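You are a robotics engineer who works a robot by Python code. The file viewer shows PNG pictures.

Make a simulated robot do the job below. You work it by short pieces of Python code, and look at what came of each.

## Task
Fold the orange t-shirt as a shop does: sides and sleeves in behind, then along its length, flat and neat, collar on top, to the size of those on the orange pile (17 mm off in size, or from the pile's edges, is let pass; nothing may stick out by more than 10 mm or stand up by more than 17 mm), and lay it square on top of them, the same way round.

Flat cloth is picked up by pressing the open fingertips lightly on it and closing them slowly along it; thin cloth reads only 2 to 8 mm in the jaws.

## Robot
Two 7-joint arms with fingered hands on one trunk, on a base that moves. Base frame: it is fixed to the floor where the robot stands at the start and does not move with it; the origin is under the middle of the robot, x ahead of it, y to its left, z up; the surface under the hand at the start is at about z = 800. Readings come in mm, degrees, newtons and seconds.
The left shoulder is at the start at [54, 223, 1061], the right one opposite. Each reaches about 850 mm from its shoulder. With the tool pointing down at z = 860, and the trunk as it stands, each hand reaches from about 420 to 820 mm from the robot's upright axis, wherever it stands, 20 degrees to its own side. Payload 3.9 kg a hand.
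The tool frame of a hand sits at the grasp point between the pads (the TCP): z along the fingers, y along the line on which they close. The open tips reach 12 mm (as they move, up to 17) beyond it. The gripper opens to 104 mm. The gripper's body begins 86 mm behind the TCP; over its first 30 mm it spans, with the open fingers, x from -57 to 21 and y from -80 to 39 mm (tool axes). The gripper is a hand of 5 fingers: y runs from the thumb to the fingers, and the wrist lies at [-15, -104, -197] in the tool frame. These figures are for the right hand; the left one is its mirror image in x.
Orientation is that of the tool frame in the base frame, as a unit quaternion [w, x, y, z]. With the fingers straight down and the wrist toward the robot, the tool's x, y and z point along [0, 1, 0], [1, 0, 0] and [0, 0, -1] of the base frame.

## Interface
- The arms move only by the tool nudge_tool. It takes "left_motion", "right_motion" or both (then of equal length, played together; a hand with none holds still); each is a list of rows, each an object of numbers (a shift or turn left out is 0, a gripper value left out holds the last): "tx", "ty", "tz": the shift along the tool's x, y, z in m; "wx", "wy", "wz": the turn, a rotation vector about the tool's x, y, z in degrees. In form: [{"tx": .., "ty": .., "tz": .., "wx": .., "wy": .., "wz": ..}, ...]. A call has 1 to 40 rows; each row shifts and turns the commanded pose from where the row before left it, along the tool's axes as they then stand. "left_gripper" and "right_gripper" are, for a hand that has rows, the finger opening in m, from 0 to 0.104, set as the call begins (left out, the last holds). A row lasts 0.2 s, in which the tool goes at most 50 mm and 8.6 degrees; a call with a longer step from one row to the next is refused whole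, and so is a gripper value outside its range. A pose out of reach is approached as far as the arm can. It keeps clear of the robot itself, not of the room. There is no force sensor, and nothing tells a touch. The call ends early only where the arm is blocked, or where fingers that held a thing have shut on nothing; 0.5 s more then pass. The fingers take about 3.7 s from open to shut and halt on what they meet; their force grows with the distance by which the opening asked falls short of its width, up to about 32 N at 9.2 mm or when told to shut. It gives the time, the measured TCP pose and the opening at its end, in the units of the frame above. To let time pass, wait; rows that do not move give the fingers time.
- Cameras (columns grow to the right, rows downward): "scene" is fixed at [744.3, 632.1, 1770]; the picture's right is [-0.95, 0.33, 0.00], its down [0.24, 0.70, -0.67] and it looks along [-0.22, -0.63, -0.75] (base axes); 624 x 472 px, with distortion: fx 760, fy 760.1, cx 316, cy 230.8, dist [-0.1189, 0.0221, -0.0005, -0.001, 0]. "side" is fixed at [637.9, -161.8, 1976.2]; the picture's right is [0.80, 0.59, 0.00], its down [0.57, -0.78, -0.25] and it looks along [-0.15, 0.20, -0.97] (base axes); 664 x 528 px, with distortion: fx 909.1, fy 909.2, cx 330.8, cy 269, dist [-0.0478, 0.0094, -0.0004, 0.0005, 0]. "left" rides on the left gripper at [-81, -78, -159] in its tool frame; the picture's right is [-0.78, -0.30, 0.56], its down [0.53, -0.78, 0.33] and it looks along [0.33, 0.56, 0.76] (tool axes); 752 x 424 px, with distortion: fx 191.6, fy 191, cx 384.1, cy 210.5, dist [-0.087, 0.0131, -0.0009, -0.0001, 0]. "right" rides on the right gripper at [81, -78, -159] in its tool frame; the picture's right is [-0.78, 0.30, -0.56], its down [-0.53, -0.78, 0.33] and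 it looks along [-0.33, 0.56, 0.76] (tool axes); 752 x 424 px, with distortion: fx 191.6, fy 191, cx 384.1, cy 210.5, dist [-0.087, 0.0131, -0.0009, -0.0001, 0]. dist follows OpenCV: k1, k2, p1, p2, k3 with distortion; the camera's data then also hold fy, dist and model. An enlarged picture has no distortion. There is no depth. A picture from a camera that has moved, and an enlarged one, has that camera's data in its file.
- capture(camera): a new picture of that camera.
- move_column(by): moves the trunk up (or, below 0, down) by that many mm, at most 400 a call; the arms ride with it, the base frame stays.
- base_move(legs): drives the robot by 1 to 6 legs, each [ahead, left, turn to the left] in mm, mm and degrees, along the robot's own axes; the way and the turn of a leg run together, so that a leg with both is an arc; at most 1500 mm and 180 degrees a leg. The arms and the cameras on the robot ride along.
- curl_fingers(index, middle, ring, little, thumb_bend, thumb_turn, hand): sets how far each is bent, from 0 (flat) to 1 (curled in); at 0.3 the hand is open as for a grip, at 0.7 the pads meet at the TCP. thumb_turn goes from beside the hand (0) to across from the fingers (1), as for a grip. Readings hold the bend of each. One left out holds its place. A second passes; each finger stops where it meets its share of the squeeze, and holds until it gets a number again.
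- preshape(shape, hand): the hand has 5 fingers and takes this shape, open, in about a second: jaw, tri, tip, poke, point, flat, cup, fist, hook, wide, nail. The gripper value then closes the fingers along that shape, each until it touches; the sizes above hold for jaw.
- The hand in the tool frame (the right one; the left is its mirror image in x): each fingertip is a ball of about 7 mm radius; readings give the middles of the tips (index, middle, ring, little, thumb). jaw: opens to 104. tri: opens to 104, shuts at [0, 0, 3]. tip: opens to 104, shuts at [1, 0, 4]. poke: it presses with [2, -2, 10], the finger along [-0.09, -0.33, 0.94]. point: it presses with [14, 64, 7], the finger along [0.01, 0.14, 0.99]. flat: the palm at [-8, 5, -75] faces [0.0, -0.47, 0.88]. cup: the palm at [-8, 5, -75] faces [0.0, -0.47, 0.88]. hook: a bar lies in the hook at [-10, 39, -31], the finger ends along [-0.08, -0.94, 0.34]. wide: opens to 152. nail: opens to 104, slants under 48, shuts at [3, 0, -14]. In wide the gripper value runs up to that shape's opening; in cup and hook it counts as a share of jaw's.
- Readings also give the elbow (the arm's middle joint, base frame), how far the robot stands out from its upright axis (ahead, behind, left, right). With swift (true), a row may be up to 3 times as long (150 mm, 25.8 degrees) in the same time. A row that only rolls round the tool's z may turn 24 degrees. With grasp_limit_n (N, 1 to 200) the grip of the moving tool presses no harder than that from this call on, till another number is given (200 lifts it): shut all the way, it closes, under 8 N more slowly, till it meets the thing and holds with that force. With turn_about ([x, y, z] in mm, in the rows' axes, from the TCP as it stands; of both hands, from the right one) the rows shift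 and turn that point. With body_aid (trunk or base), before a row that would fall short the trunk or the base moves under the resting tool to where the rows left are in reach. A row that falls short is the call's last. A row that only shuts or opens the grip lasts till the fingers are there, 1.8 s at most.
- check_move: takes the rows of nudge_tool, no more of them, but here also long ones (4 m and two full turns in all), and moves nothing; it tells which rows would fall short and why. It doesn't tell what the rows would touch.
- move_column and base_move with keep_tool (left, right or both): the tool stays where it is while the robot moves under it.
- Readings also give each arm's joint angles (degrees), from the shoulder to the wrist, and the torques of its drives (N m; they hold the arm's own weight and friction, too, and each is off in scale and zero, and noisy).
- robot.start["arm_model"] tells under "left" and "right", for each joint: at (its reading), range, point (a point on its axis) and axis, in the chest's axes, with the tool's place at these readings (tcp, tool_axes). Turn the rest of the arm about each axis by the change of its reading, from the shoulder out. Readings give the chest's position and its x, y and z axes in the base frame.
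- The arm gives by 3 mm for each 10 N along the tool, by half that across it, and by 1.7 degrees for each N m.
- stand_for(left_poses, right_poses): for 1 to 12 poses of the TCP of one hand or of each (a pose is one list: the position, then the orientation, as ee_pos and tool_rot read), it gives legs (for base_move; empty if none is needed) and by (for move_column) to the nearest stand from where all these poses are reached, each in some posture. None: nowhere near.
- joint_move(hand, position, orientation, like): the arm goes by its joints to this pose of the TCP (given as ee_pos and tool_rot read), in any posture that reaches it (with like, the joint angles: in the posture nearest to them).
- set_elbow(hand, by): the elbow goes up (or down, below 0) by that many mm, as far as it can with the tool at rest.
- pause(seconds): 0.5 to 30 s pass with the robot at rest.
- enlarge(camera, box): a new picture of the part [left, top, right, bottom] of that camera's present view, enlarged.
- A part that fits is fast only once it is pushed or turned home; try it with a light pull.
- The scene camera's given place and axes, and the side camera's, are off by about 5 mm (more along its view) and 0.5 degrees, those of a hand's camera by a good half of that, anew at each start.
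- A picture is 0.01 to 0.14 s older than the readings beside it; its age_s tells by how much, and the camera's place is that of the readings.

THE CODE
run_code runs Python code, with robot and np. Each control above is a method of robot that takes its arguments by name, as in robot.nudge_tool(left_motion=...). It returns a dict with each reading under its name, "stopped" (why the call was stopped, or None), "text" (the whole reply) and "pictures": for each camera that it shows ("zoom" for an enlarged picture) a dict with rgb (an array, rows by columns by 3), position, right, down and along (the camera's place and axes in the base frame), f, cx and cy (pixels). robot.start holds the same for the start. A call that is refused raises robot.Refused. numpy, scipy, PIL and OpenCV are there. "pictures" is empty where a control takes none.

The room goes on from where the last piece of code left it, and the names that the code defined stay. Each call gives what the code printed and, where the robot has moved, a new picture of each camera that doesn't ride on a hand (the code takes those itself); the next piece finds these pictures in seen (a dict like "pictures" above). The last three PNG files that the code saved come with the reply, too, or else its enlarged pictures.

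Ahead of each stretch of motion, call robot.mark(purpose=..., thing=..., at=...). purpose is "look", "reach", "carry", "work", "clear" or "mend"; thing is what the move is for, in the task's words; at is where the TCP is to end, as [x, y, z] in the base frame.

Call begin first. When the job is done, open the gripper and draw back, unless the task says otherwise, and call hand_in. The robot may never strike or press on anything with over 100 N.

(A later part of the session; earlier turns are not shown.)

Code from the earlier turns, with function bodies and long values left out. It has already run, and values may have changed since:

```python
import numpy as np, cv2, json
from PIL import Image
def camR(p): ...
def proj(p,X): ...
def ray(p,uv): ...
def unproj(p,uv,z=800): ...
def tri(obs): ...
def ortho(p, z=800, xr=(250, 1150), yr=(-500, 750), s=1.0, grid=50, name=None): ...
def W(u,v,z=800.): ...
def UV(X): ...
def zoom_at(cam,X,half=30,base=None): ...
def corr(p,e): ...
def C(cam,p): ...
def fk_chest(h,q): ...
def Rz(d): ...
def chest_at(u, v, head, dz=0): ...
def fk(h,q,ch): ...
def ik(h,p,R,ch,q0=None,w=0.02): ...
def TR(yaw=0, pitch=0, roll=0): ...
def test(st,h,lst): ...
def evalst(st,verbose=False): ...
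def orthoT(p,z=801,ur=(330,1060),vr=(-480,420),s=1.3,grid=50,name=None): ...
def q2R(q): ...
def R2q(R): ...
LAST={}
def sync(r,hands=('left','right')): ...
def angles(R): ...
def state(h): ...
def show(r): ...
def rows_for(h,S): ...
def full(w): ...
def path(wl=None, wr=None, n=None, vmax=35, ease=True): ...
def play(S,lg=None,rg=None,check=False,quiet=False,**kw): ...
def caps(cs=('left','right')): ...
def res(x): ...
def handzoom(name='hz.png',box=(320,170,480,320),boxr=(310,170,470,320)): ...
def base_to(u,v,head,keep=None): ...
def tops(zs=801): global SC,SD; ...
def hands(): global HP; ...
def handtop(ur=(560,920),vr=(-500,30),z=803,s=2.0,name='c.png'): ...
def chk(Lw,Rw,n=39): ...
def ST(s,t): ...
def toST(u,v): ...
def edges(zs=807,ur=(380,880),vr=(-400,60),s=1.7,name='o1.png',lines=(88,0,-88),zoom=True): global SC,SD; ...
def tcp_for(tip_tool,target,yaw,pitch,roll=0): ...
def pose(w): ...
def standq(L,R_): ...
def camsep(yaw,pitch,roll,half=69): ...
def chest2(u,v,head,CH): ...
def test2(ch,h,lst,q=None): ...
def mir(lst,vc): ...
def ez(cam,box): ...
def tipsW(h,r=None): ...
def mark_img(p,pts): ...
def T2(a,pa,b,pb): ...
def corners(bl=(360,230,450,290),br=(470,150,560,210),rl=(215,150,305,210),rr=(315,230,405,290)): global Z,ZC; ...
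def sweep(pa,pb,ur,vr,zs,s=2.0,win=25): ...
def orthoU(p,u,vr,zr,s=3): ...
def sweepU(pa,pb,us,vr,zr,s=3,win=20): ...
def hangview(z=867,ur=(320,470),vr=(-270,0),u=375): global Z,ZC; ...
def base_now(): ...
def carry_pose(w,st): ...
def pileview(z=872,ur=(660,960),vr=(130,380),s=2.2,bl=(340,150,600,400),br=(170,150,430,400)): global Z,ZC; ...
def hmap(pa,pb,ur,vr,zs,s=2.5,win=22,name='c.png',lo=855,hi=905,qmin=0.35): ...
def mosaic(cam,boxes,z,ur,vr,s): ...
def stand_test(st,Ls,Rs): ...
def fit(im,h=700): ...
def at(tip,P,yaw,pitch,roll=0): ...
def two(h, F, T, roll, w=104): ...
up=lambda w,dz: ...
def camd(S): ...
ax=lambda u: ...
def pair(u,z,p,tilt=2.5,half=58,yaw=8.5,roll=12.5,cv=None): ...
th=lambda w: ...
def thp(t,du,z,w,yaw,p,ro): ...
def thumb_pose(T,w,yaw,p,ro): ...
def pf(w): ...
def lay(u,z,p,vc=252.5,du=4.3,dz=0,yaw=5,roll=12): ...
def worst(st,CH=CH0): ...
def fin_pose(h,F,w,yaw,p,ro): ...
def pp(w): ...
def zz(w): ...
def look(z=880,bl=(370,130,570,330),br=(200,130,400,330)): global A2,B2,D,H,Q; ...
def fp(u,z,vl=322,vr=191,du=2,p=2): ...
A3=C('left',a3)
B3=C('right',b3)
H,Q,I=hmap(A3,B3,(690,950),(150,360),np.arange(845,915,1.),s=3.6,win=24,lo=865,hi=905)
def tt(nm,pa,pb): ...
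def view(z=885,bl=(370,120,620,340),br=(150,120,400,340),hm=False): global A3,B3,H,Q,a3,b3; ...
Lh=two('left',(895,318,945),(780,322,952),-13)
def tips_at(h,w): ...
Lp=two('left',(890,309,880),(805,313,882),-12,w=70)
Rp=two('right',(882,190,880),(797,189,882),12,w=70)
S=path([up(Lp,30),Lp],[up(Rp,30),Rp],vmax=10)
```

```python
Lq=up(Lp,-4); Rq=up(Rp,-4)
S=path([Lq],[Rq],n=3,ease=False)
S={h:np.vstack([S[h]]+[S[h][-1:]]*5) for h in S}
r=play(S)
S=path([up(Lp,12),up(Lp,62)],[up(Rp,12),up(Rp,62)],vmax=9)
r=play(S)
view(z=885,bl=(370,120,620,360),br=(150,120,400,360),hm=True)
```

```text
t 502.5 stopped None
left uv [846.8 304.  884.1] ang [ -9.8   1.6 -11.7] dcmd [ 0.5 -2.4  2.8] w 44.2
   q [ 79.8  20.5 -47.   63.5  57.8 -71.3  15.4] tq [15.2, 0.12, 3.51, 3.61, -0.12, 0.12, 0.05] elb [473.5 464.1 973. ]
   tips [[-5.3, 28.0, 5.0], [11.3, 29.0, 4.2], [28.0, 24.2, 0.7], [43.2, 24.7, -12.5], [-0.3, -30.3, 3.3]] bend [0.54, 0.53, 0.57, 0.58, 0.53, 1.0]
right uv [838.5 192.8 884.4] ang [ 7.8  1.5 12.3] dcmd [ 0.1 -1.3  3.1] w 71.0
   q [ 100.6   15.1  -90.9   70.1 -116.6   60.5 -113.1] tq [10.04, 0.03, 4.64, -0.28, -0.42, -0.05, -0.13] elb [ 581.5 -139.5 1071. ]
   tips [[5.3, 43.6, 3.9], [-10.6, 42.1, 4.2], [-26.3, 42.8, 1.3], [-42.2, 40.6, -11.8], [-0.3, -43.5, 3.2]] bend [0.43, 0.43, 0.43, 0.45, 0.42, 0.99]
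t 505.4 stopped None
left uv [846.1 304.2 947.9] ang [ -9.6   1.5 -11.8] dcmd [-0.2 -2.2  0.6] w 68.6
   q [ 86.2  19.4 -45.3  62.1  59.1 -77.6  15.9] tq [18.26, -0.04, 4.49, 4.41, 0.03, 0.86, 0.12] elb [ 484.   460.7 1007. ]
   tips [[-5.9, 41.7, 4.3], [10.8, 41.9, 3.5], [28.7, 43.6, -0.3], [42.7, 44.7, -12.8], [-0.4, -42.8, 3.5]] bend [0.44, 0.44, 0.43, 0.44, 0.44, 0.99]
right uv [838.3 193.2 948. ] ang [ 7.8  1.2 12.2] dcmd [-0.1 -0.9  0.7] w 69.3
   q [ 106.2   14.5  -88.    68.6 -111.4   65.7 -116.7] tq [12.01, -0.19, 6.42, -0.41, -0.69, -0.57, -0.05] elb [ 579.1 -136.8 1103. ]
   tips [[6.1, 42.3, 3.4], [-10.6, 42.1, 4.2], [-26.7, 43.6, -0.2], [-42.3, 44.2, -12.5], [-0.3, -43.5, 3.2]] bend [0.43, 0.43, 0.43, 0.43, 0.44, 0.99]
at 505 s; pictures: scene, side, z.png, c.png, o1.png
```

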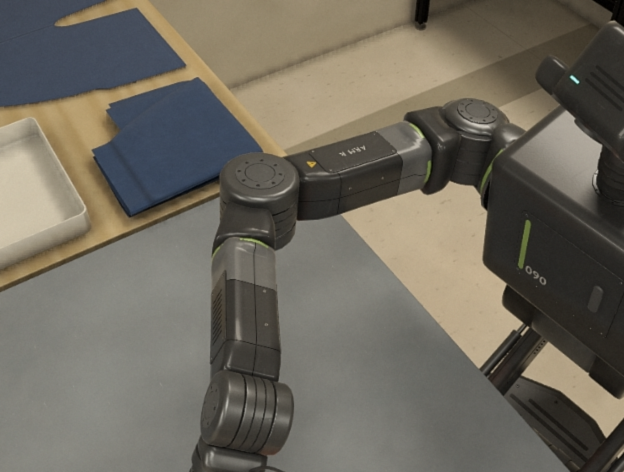

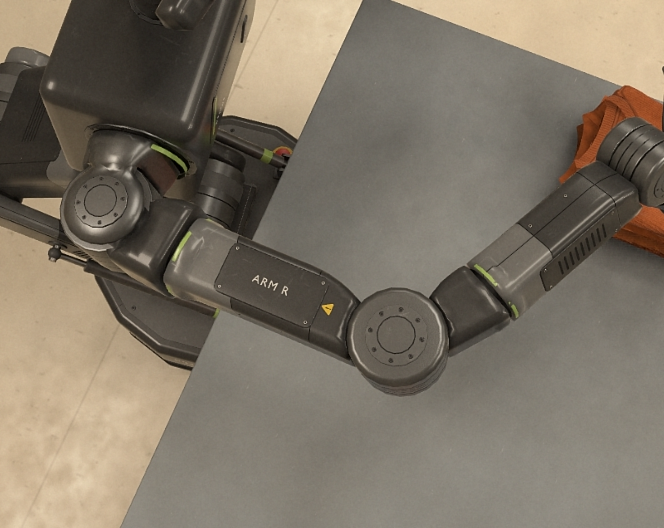

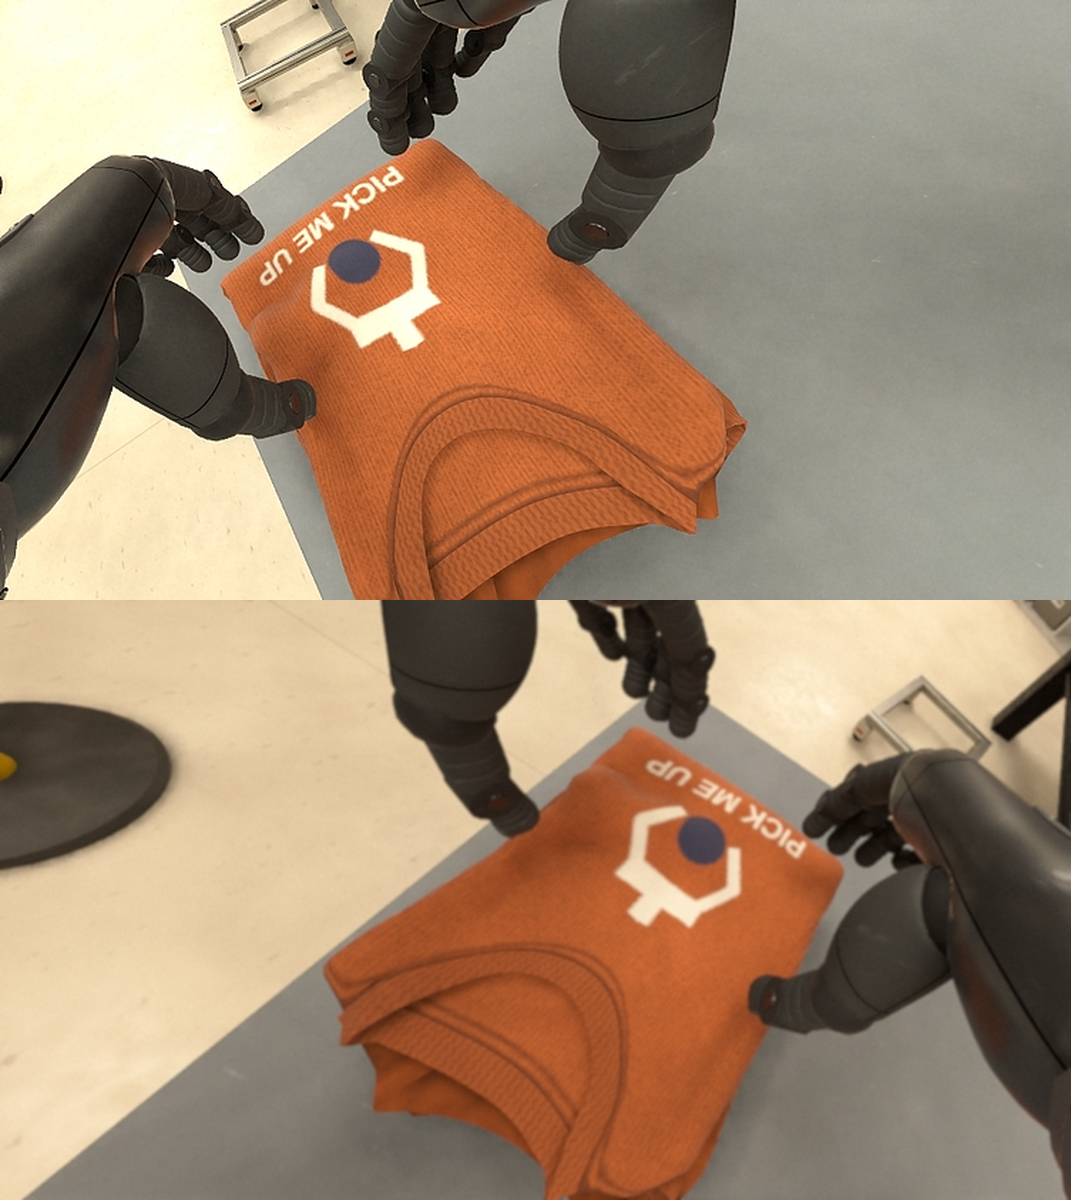

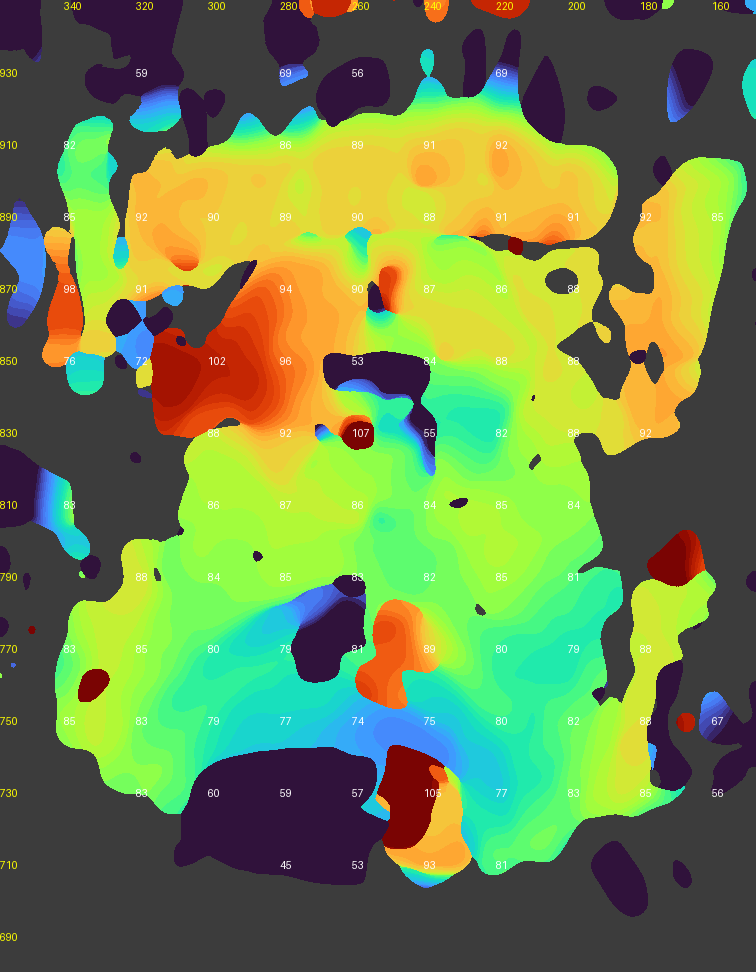

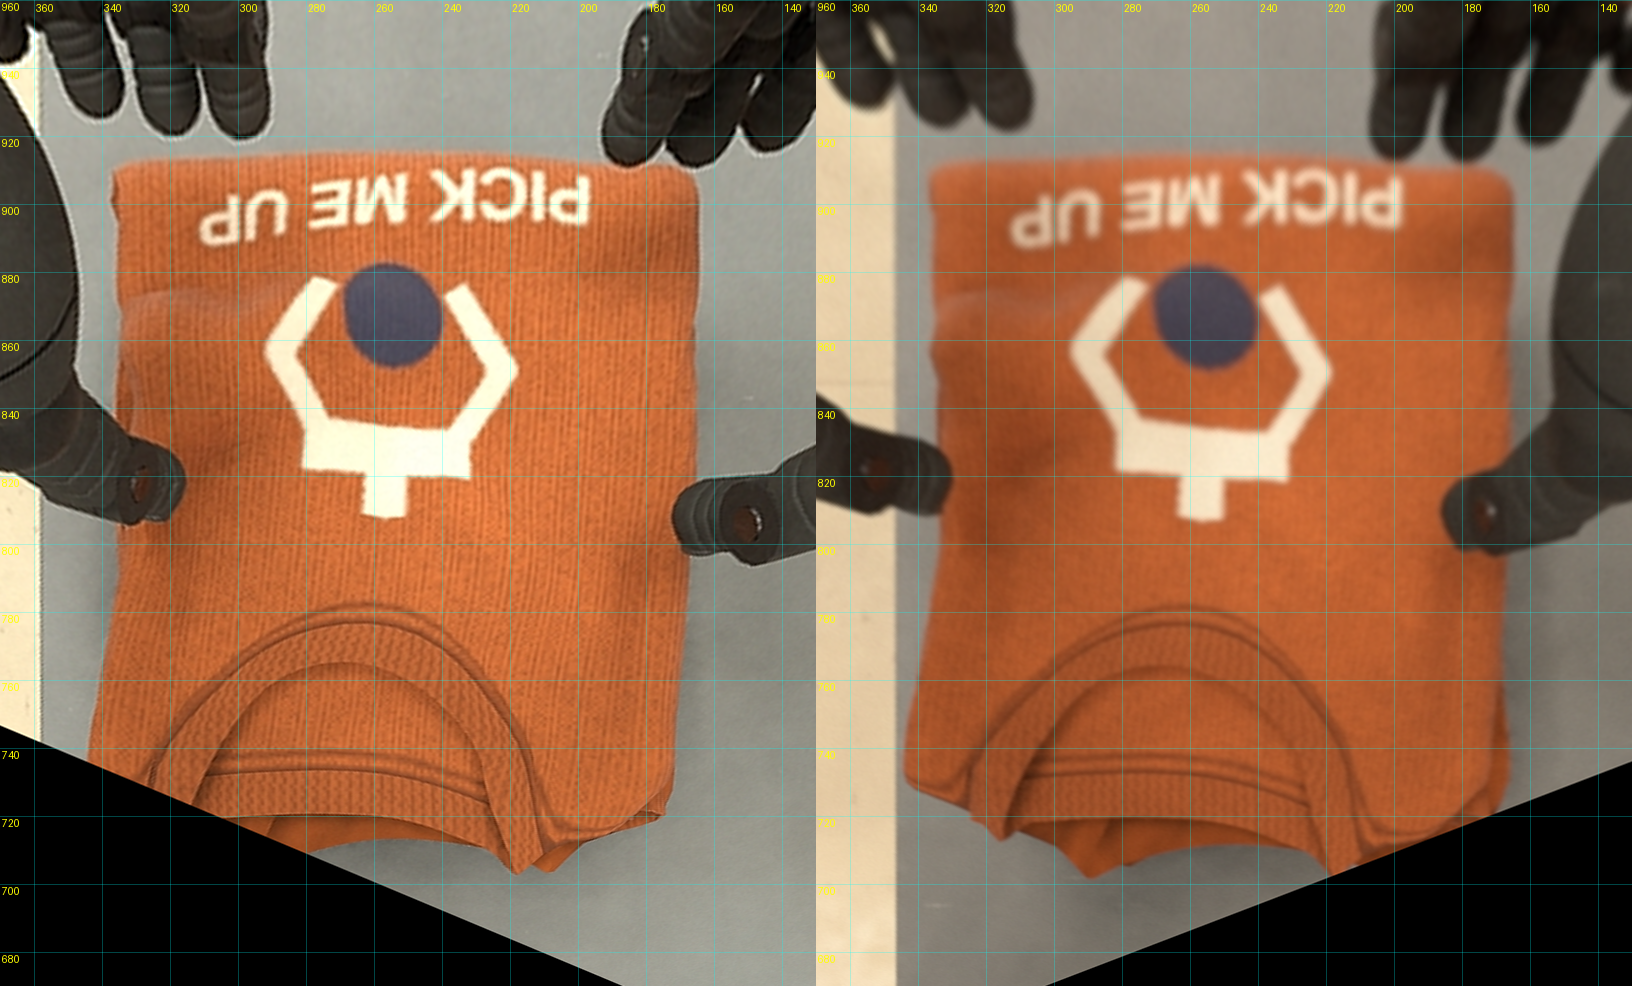

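```python
Lm=two('left',(884,311,881),(799,317,882),-12,w=70); print(Lm)
S=path([up(Lm,28),Lm],None,vmax=10)
Sx={'left':S['left'],'right':np.repeat(np.array(state('right'))[None],len(S['left']),0)}
print(camd(Sx))
robot.mark(purpose='mend',thing='pleat on the left side of the orange t-shirt',at=[float(x) for x in (W(*Lm[:3]))])
r=play(S)
view(z=880,bl=(370,120,620,360),br=(150,120,400,360),hm=False)
```

```text
(840.2, 309.4, 885.8, -11.0, 1.9, -12)
[47. 48. 51. 55. 60. 65. 71. 76. 80. 81.]
t 507.6 stopped None
left uv [840.5 307.1 886.4] ang [-11.2   1.9 -12.1] dcmd [ 0.3 -2.3  0.6] w 68.6
   q [ 78.7  21.4 -45.2  65.5  58.2 -72.4  14. ] tq [16.59, -0.61, 4.29, 4.67, 0.04, 0.81, 0.14] elb [469.5 469.2 968. ]
   tips [[-5.9, 41.7, 4.3], [10.8, 41.9, 3.5], [28.7, 43.6, -0.3], [42.7, 44.7, -12.8], [-0.4, -42.8, 3.5]] bend [0.44, 0.44, 0.43, 0.44, 0.44, 0.99]
right uv [838.1 193.2 947.8] ang [ 7.8  1.2 12.2] dcmd [-0.3 -0.9  0.5] w 69.3
   q [ 106.1   14.5  -88.    68.6 -111.4   65.6 -116.7] tq [11.88, -0.13, 6.25, -1.0, -0.65, -0.59, -0.1] elb [ 579.1 -136.8 1103. ]
   tips [[6.1, 42.3, 3.4], [-10.6, 42.1, 4.2], [-26.7, 43.6, -0.2], [-42.3, 44.2, -12.5], [-0.3, -43.5, 3.2]] bend [0.43, 0.43, 0.43, 0.43, 0.44, 0.99]
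at 508 s; pictures: scene, side, z.png, o1.png
```

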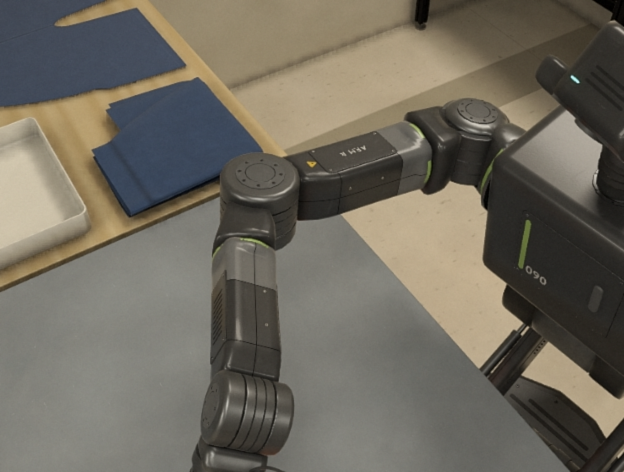

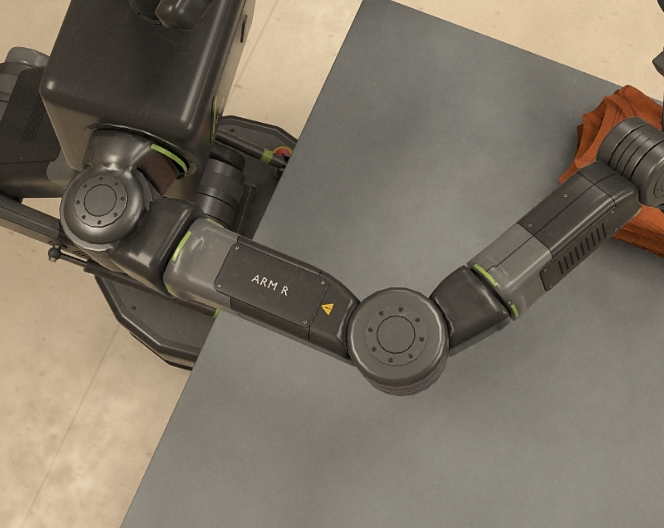

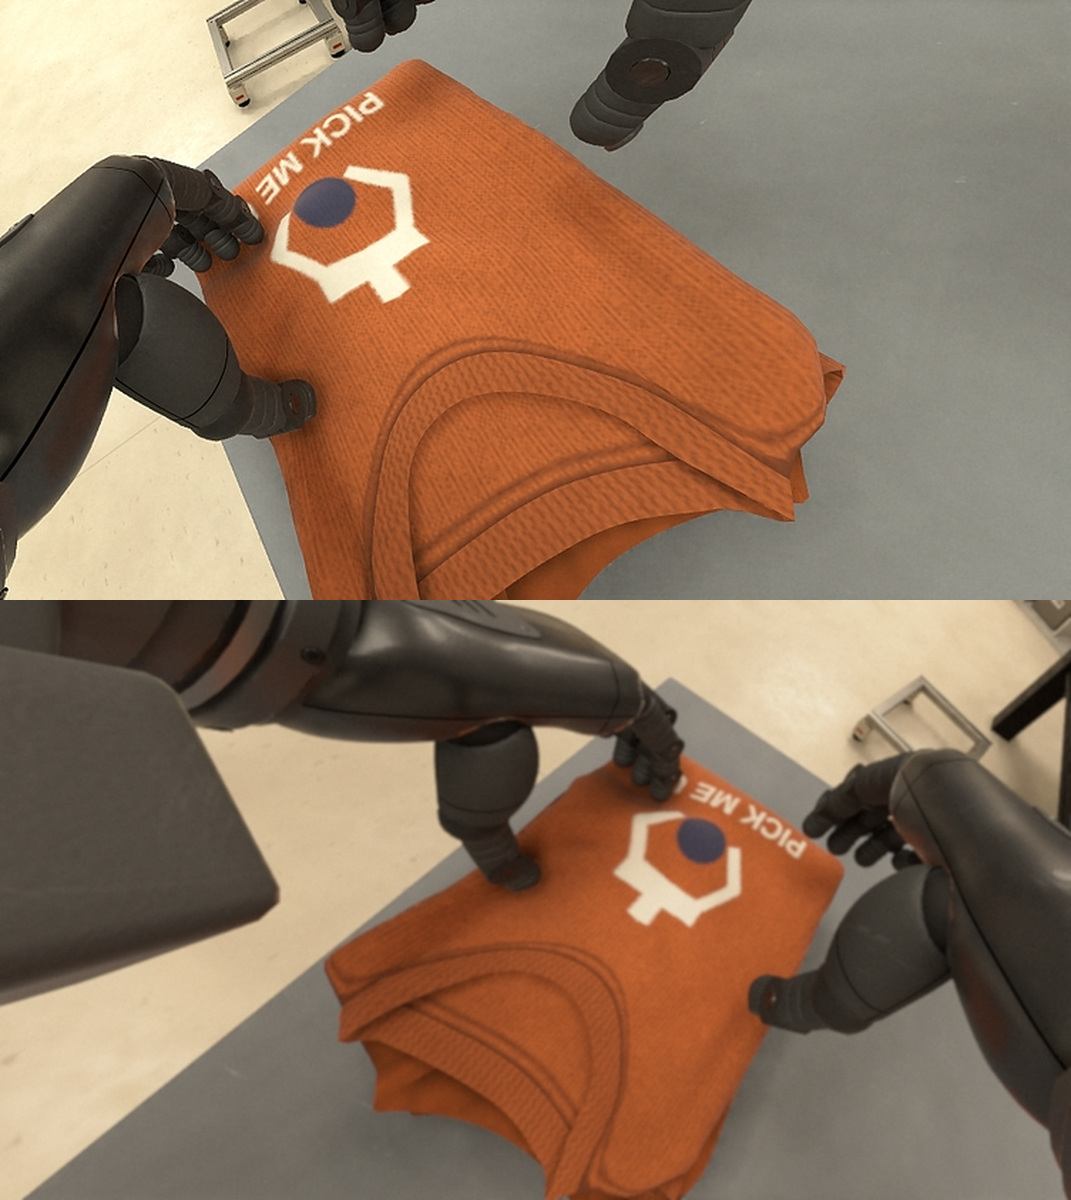

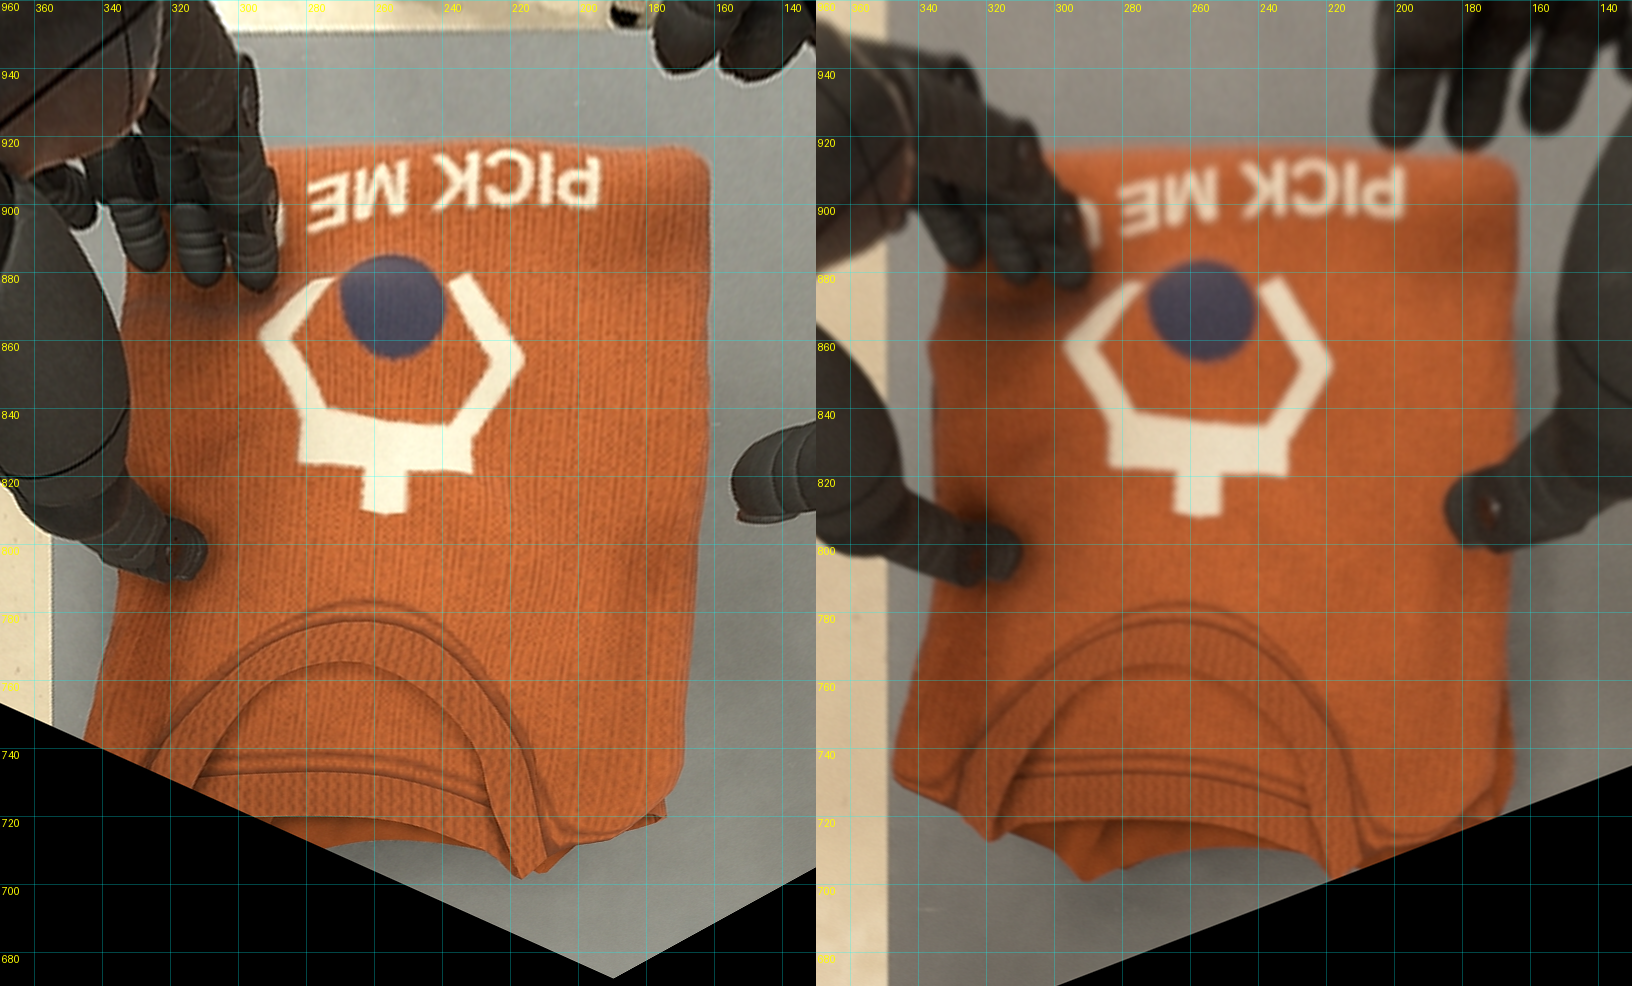

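```python
Lm2=(Lm[0]-3,Lm[1]+0.5,Lm[2]-1)+tuple(Lm[3:])
S=path([Lm2],None,n=5,ease=False)
r=play(S,lg=94)
view(z=880,bl=(370,120,620,380),br=(150,120,400,380),hm=True)
```

```text
t 509.7 stopped None
left uv [838.2 307.5 885.9] ang [-11.2   1.9 -12.1] dcmd [ 1.  -2.4  1.1] w 90.8
   q [ 78.4  21.8 -45.1  66.4  58.2 -72.6  14.3] tq [16.14, 0.24, 4.16, 4.51, 0.02, 0.47, 0.14] elb [468.1 471.6 967. ]
   tips [[-6.4, 47.4, 4.7], [10.8, 51.3, 5.0], [26.8, 49.1, 0.3], [42.8, 48.2, -14.5], [-0.3, -42.8, 5.4]] bend [0.39, 0.35, 0.38, 0.39, 0.36, 0.99]
right uv [838.3 193.2 947.5] ang [ 7.8  1.2 12.2] dcmd [-0.1 -0.9  0.2] w 69.3
   q [ 106.1   14.4  -88.    68.6 -111.4   65.6 -116.7] tq [12.12, 0.36, 6.44, -0.11, -0.68, -0.57, 0.01] elb [ 579.3 -135.9 1103. ]
   tips [[6.1, 42.3, 3.4], [-10.6, 42.1, 4.2], [-26.7, 43.6, -0.2], [-42.3, 44.2, -12.5], [-0.3, -43.5, 3.2]] bend [0.43, 0.43, 0.43, 0.43, 0.44, 0.99]
at 510 s; pictures: scene, side, z.png, c.png, o1.png
```

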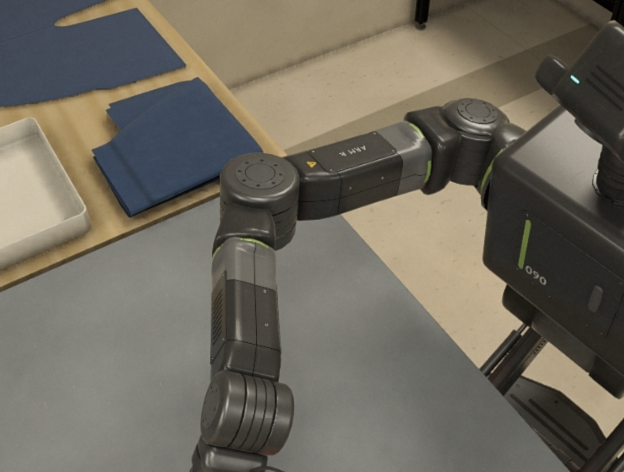

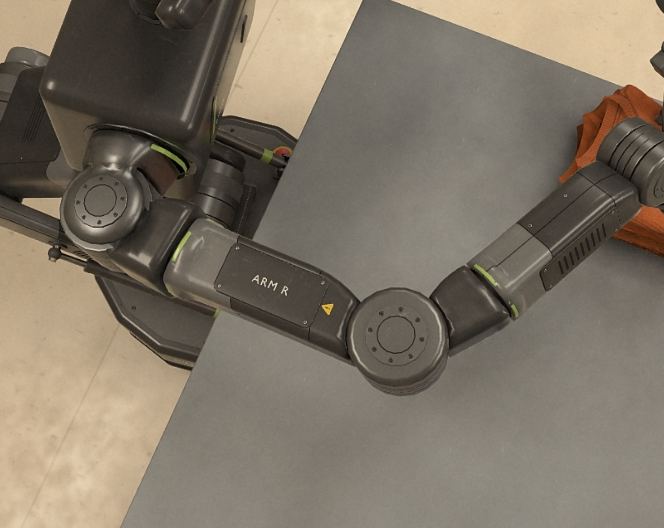

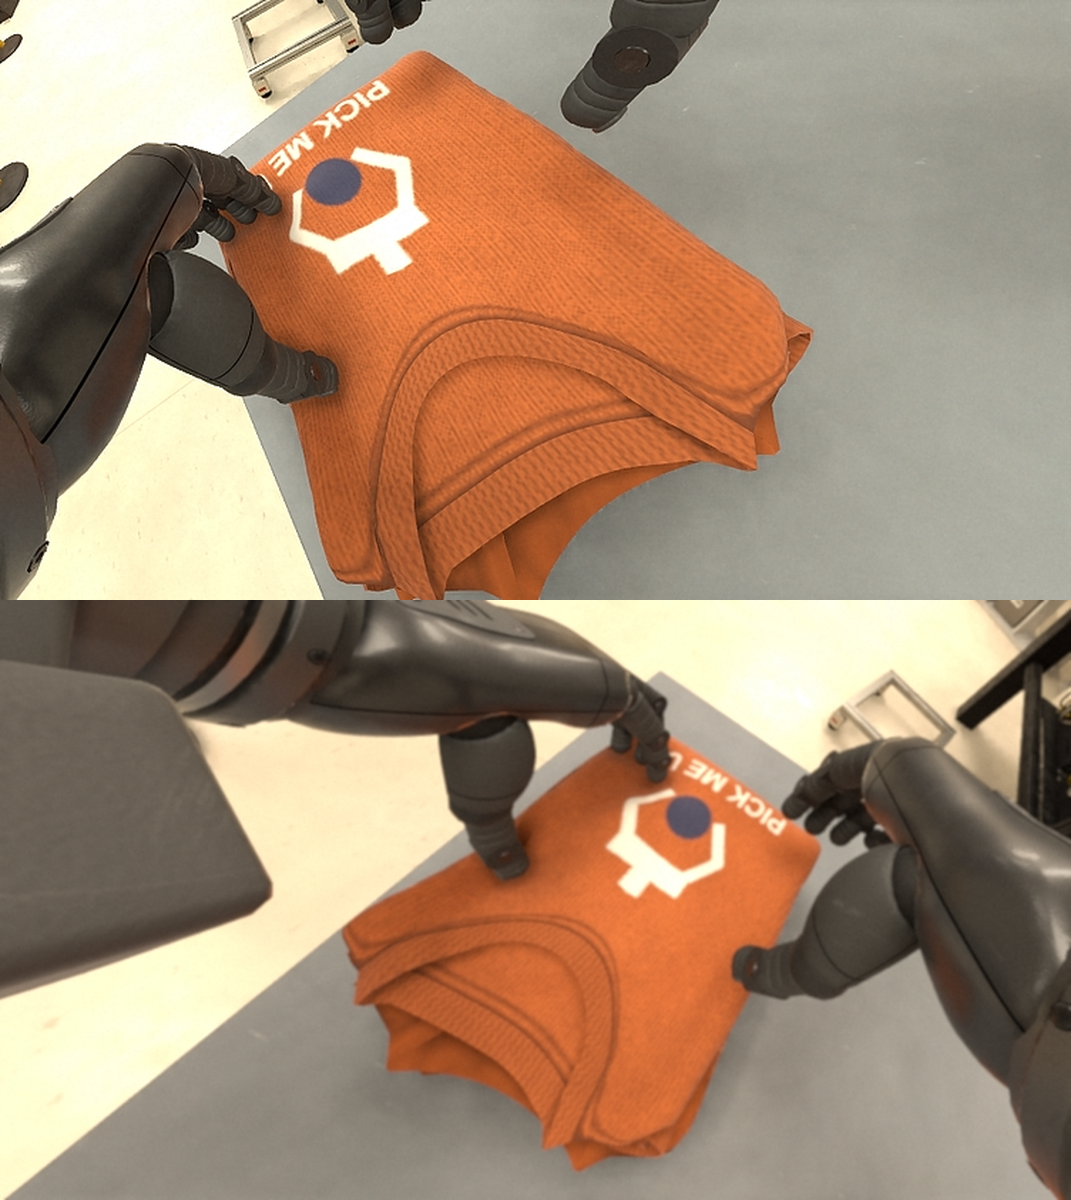

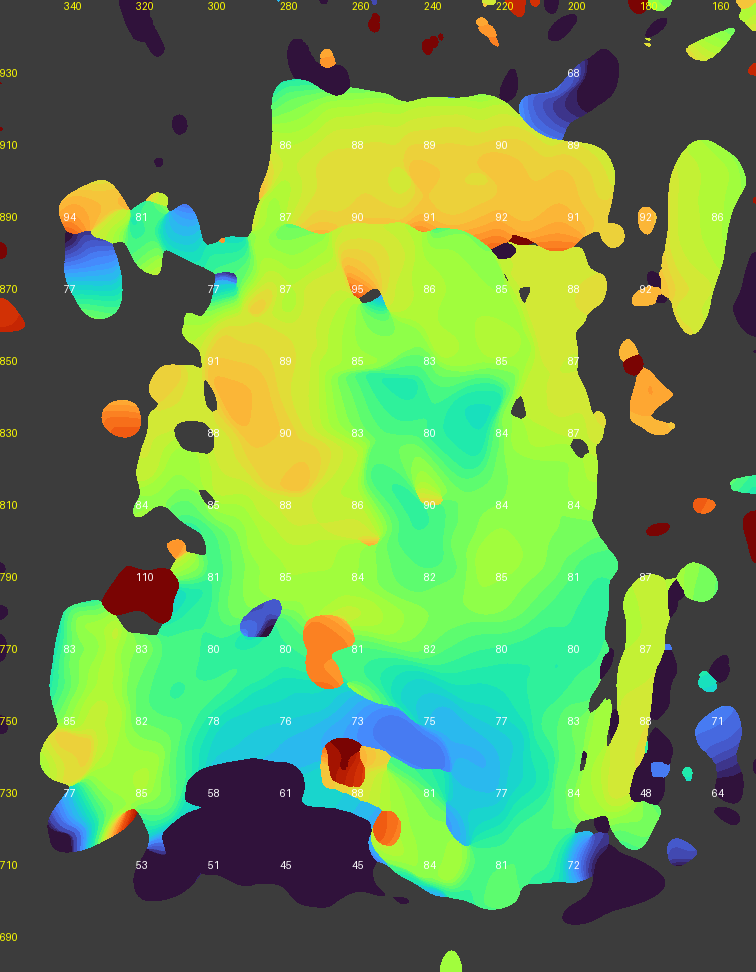

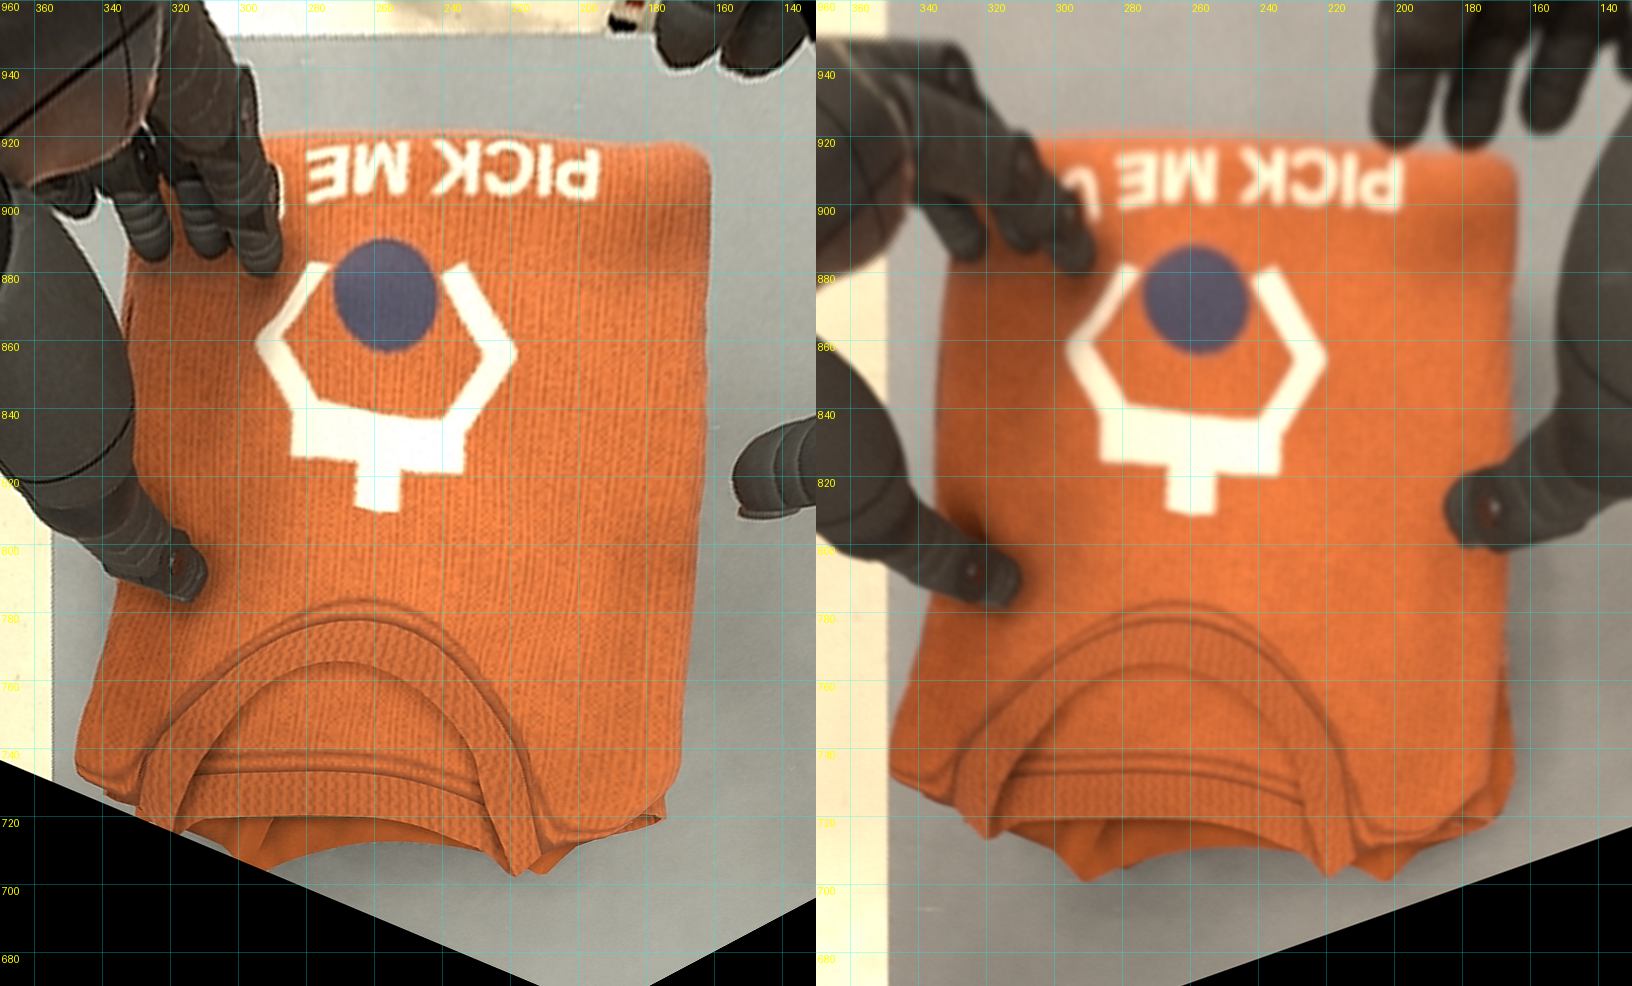

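```python
Lm3=two('left',(892,311,881),(773,311,885),-12,w=104); print(Lm2,Lm3)
S=path([Lm3],None,n=6,ease=False)
Sx={'left':S['left'],'right':np.repeat(np.array(state('right'))[None],len(S['left']),0)}
print(camd(Sx))
r=play(S,lg=104)
view(z=880,bl=(370,120,620,380),br=(150,120,400,380),hm=True)
```

```text
(837.2, 309.9, 884.8, -11.0, 1.9, -12) (831.9, 306.3, 887.3, -5.0, -0.1, -12)
[80. 78. 76. 73. 72. 70.]
t 512.0 stopped None
left uv [832.1 303.6 888. ] ang [ -5.    0.1 -11.9] dcmd [ 0.2 -2.7  0.7] w 95.0
   q [ 79.3  22.4 -47.8  69.8  55.  -74.8  24.4] tq [16.97, -0.2, 4.91, 4.3, 0.02, 0.57, 0.13] elb [468.5 473.5 969. ]
   tips [[-5.7, 58.4, 2.4], [11.1, 60.2, 3.9], [28.3, 59.7, 0.1], [43.4, 56.0, -19.4], [-0.2, -59.2, 0.7]] bend [0.3, 0.29, 0.29, 0.31, 0.35, 0.97]
right uv [838.2 193.2 947.6] ang [ 7.8  1.2 12.2] dcmd [-0.2 -0.9  0.3] w 69.3
   q [ 106.3   14.5  -87.9   68.7 -111.4   65.8 -116.7] tq [12.3, 0.22, 6.25, -0.33, -0.66, -0.58, -0.04] elb [ 579.1 -136.8 1103. ]
   tips [[6.1, 42.3, 3.4], [-10.6, 42.1, 4.2], [-26.7, 43.6, -0.2], [-42.3, 44.2, -12.5], [-0.3, -43.5, 3.2]] bend [0.43, 0.43, 0.43, 0.43, 0.44, 0.99]
at 513 s; pictures: scene, side, z.png, c.png, o1.png
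```

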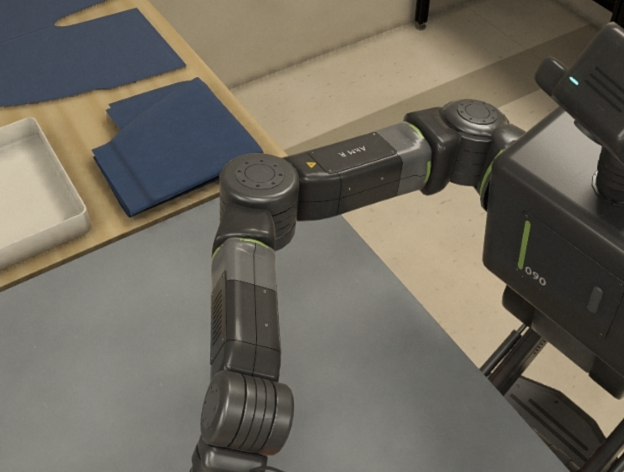

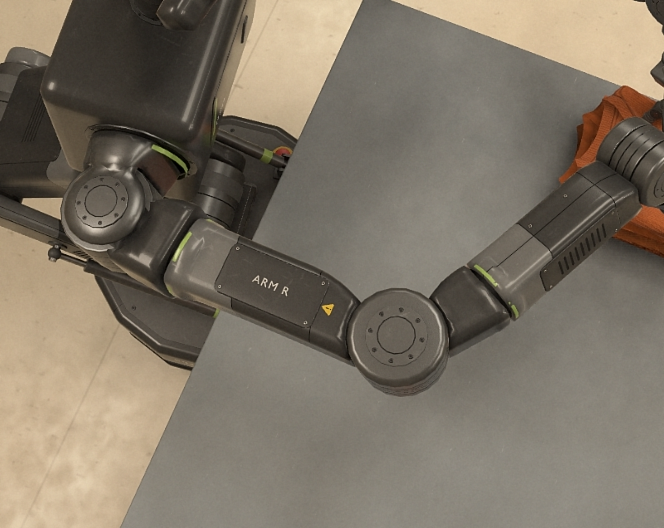

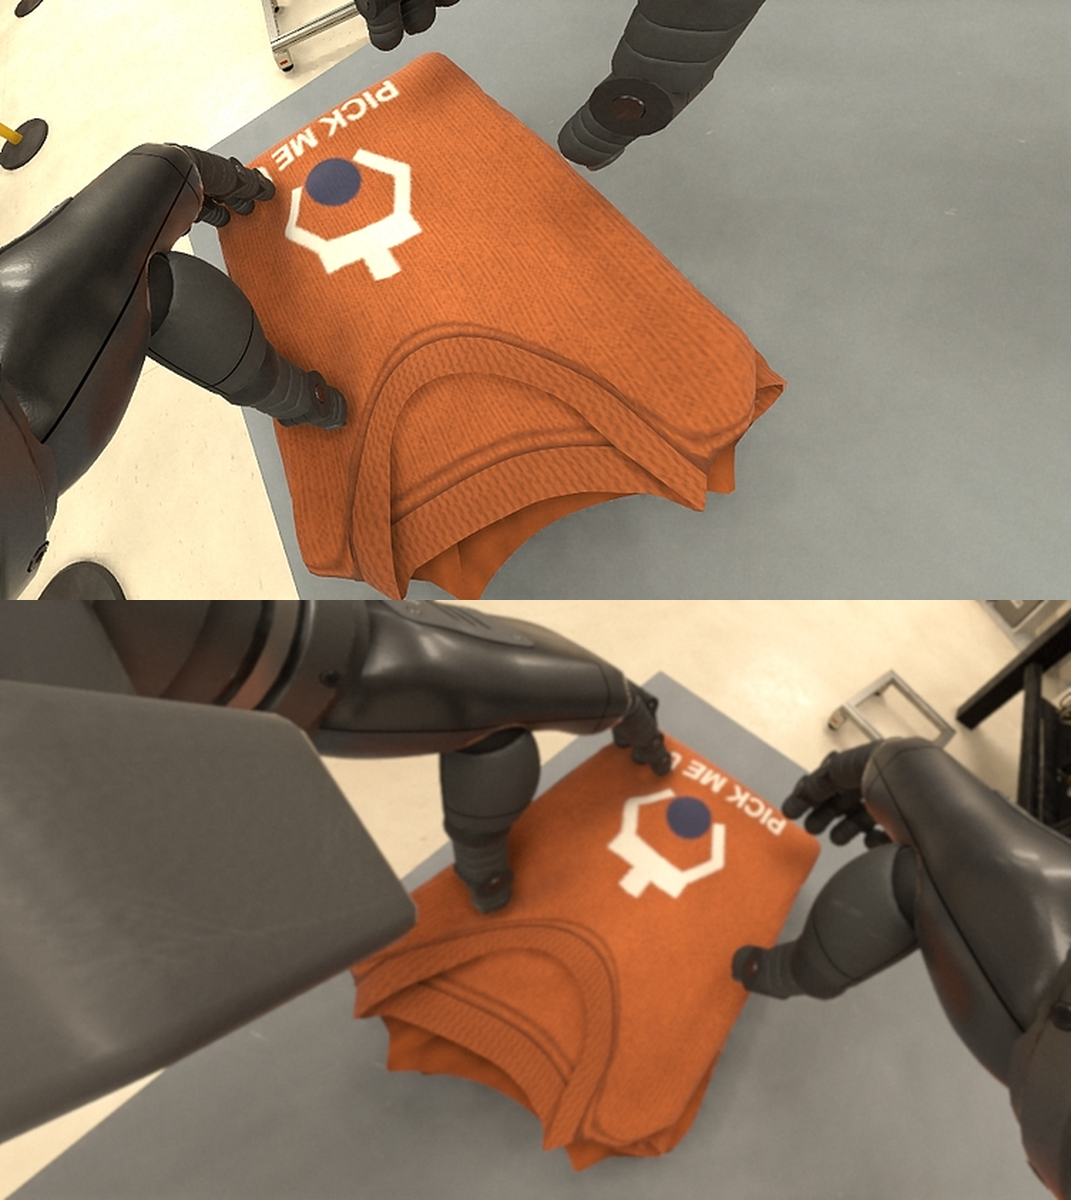

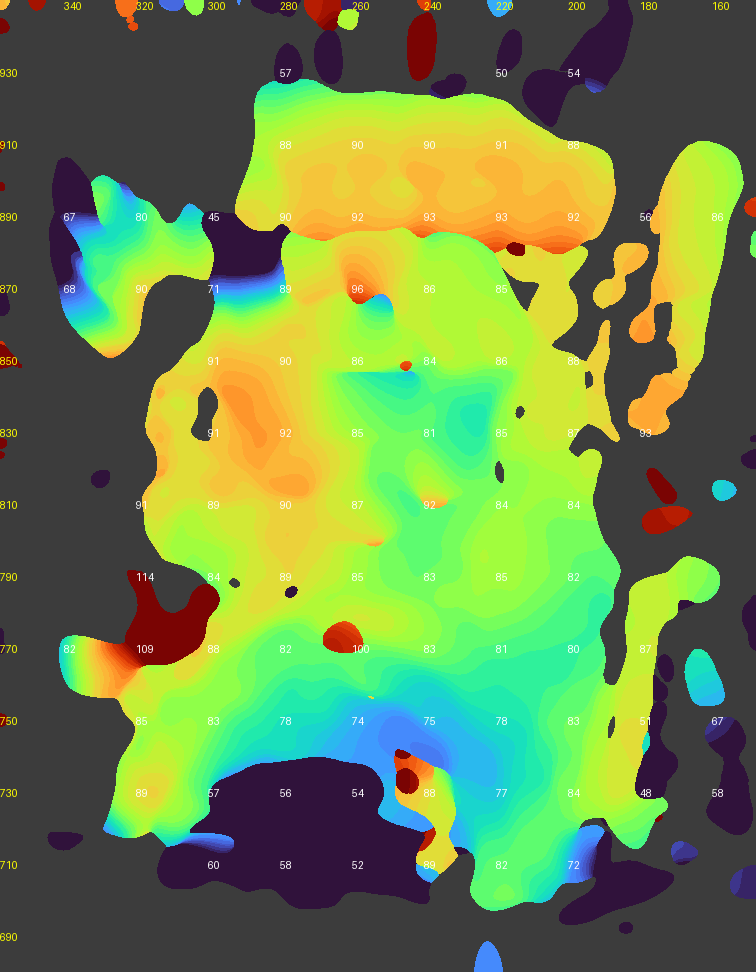

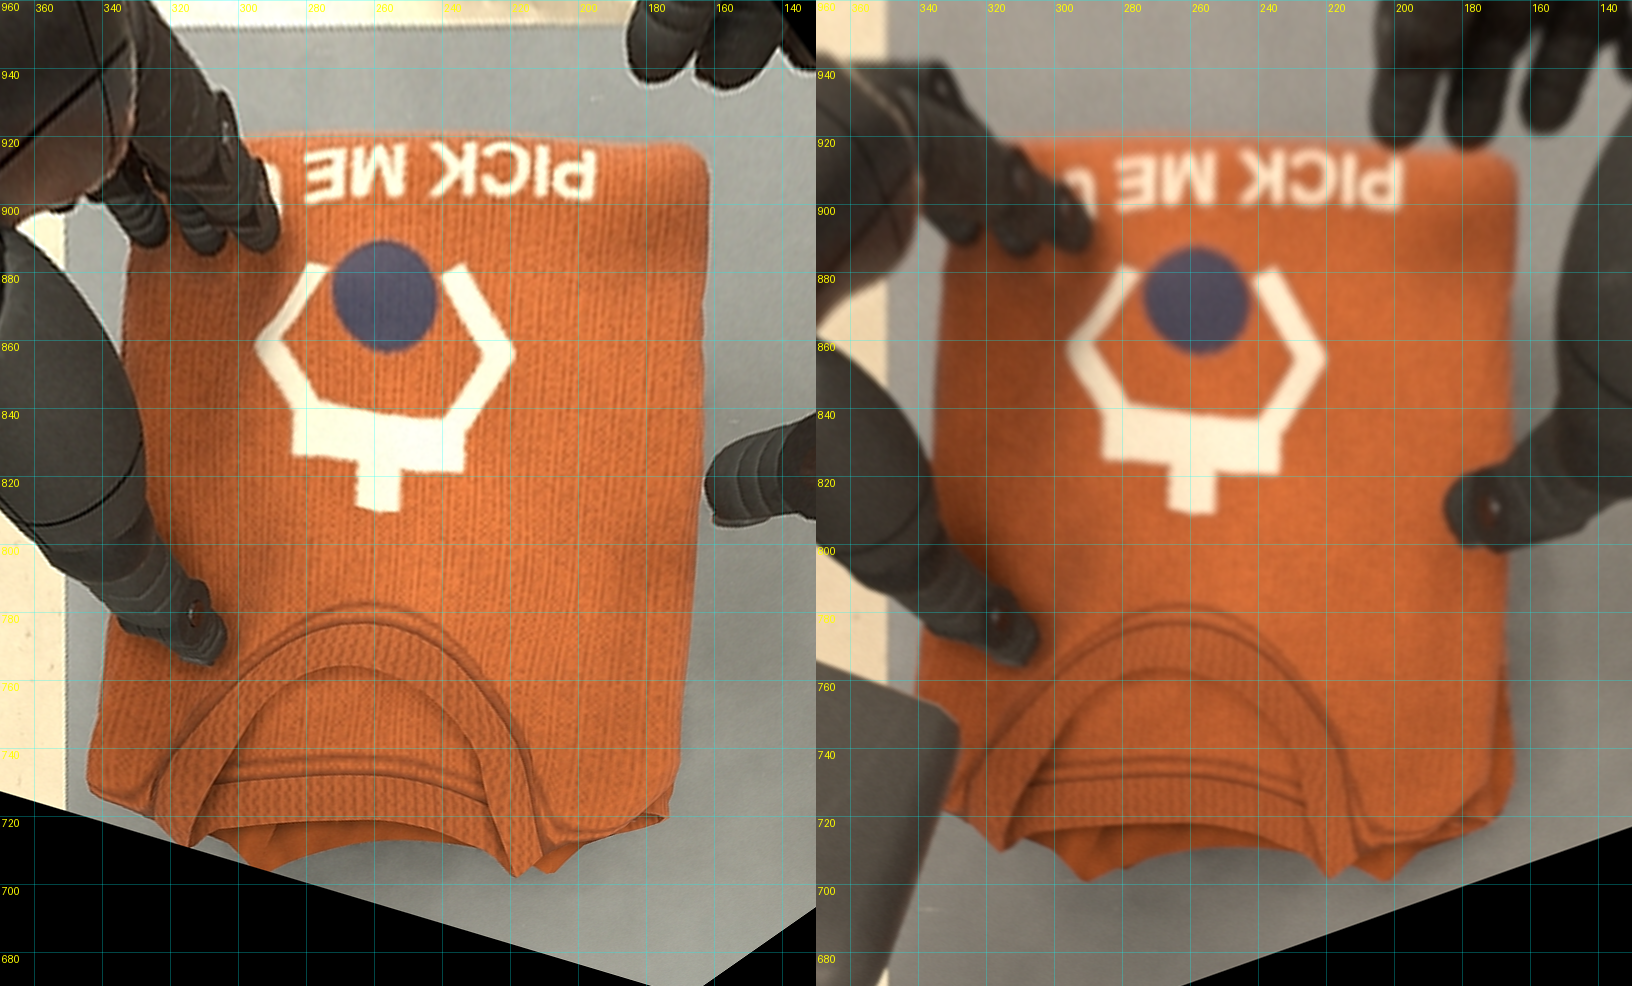

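```python
a=ez('left',(490,220,600,320)); b=ez('right',(240,290,360,390))
s_=ez('side',(540,70,664,270))
Image.fromarray(np.hstack([fit(a['rgb'],560),fit(b['rgb'],560),fit(s_['rgb'],560)])).save('z.png')
Aa=C('left',a);Bb=C('right',b)
Image.fromarray(np.vstack([np.hstack([np.array(orthoT(p,z=z,ur=(690,790),vr=(150,240),s=6,grid=10)) for p in (Aa,Bb)]) for z in (868,884)])).save('o1.png')
```

```text
at 516 s; pictures: o1.png
```

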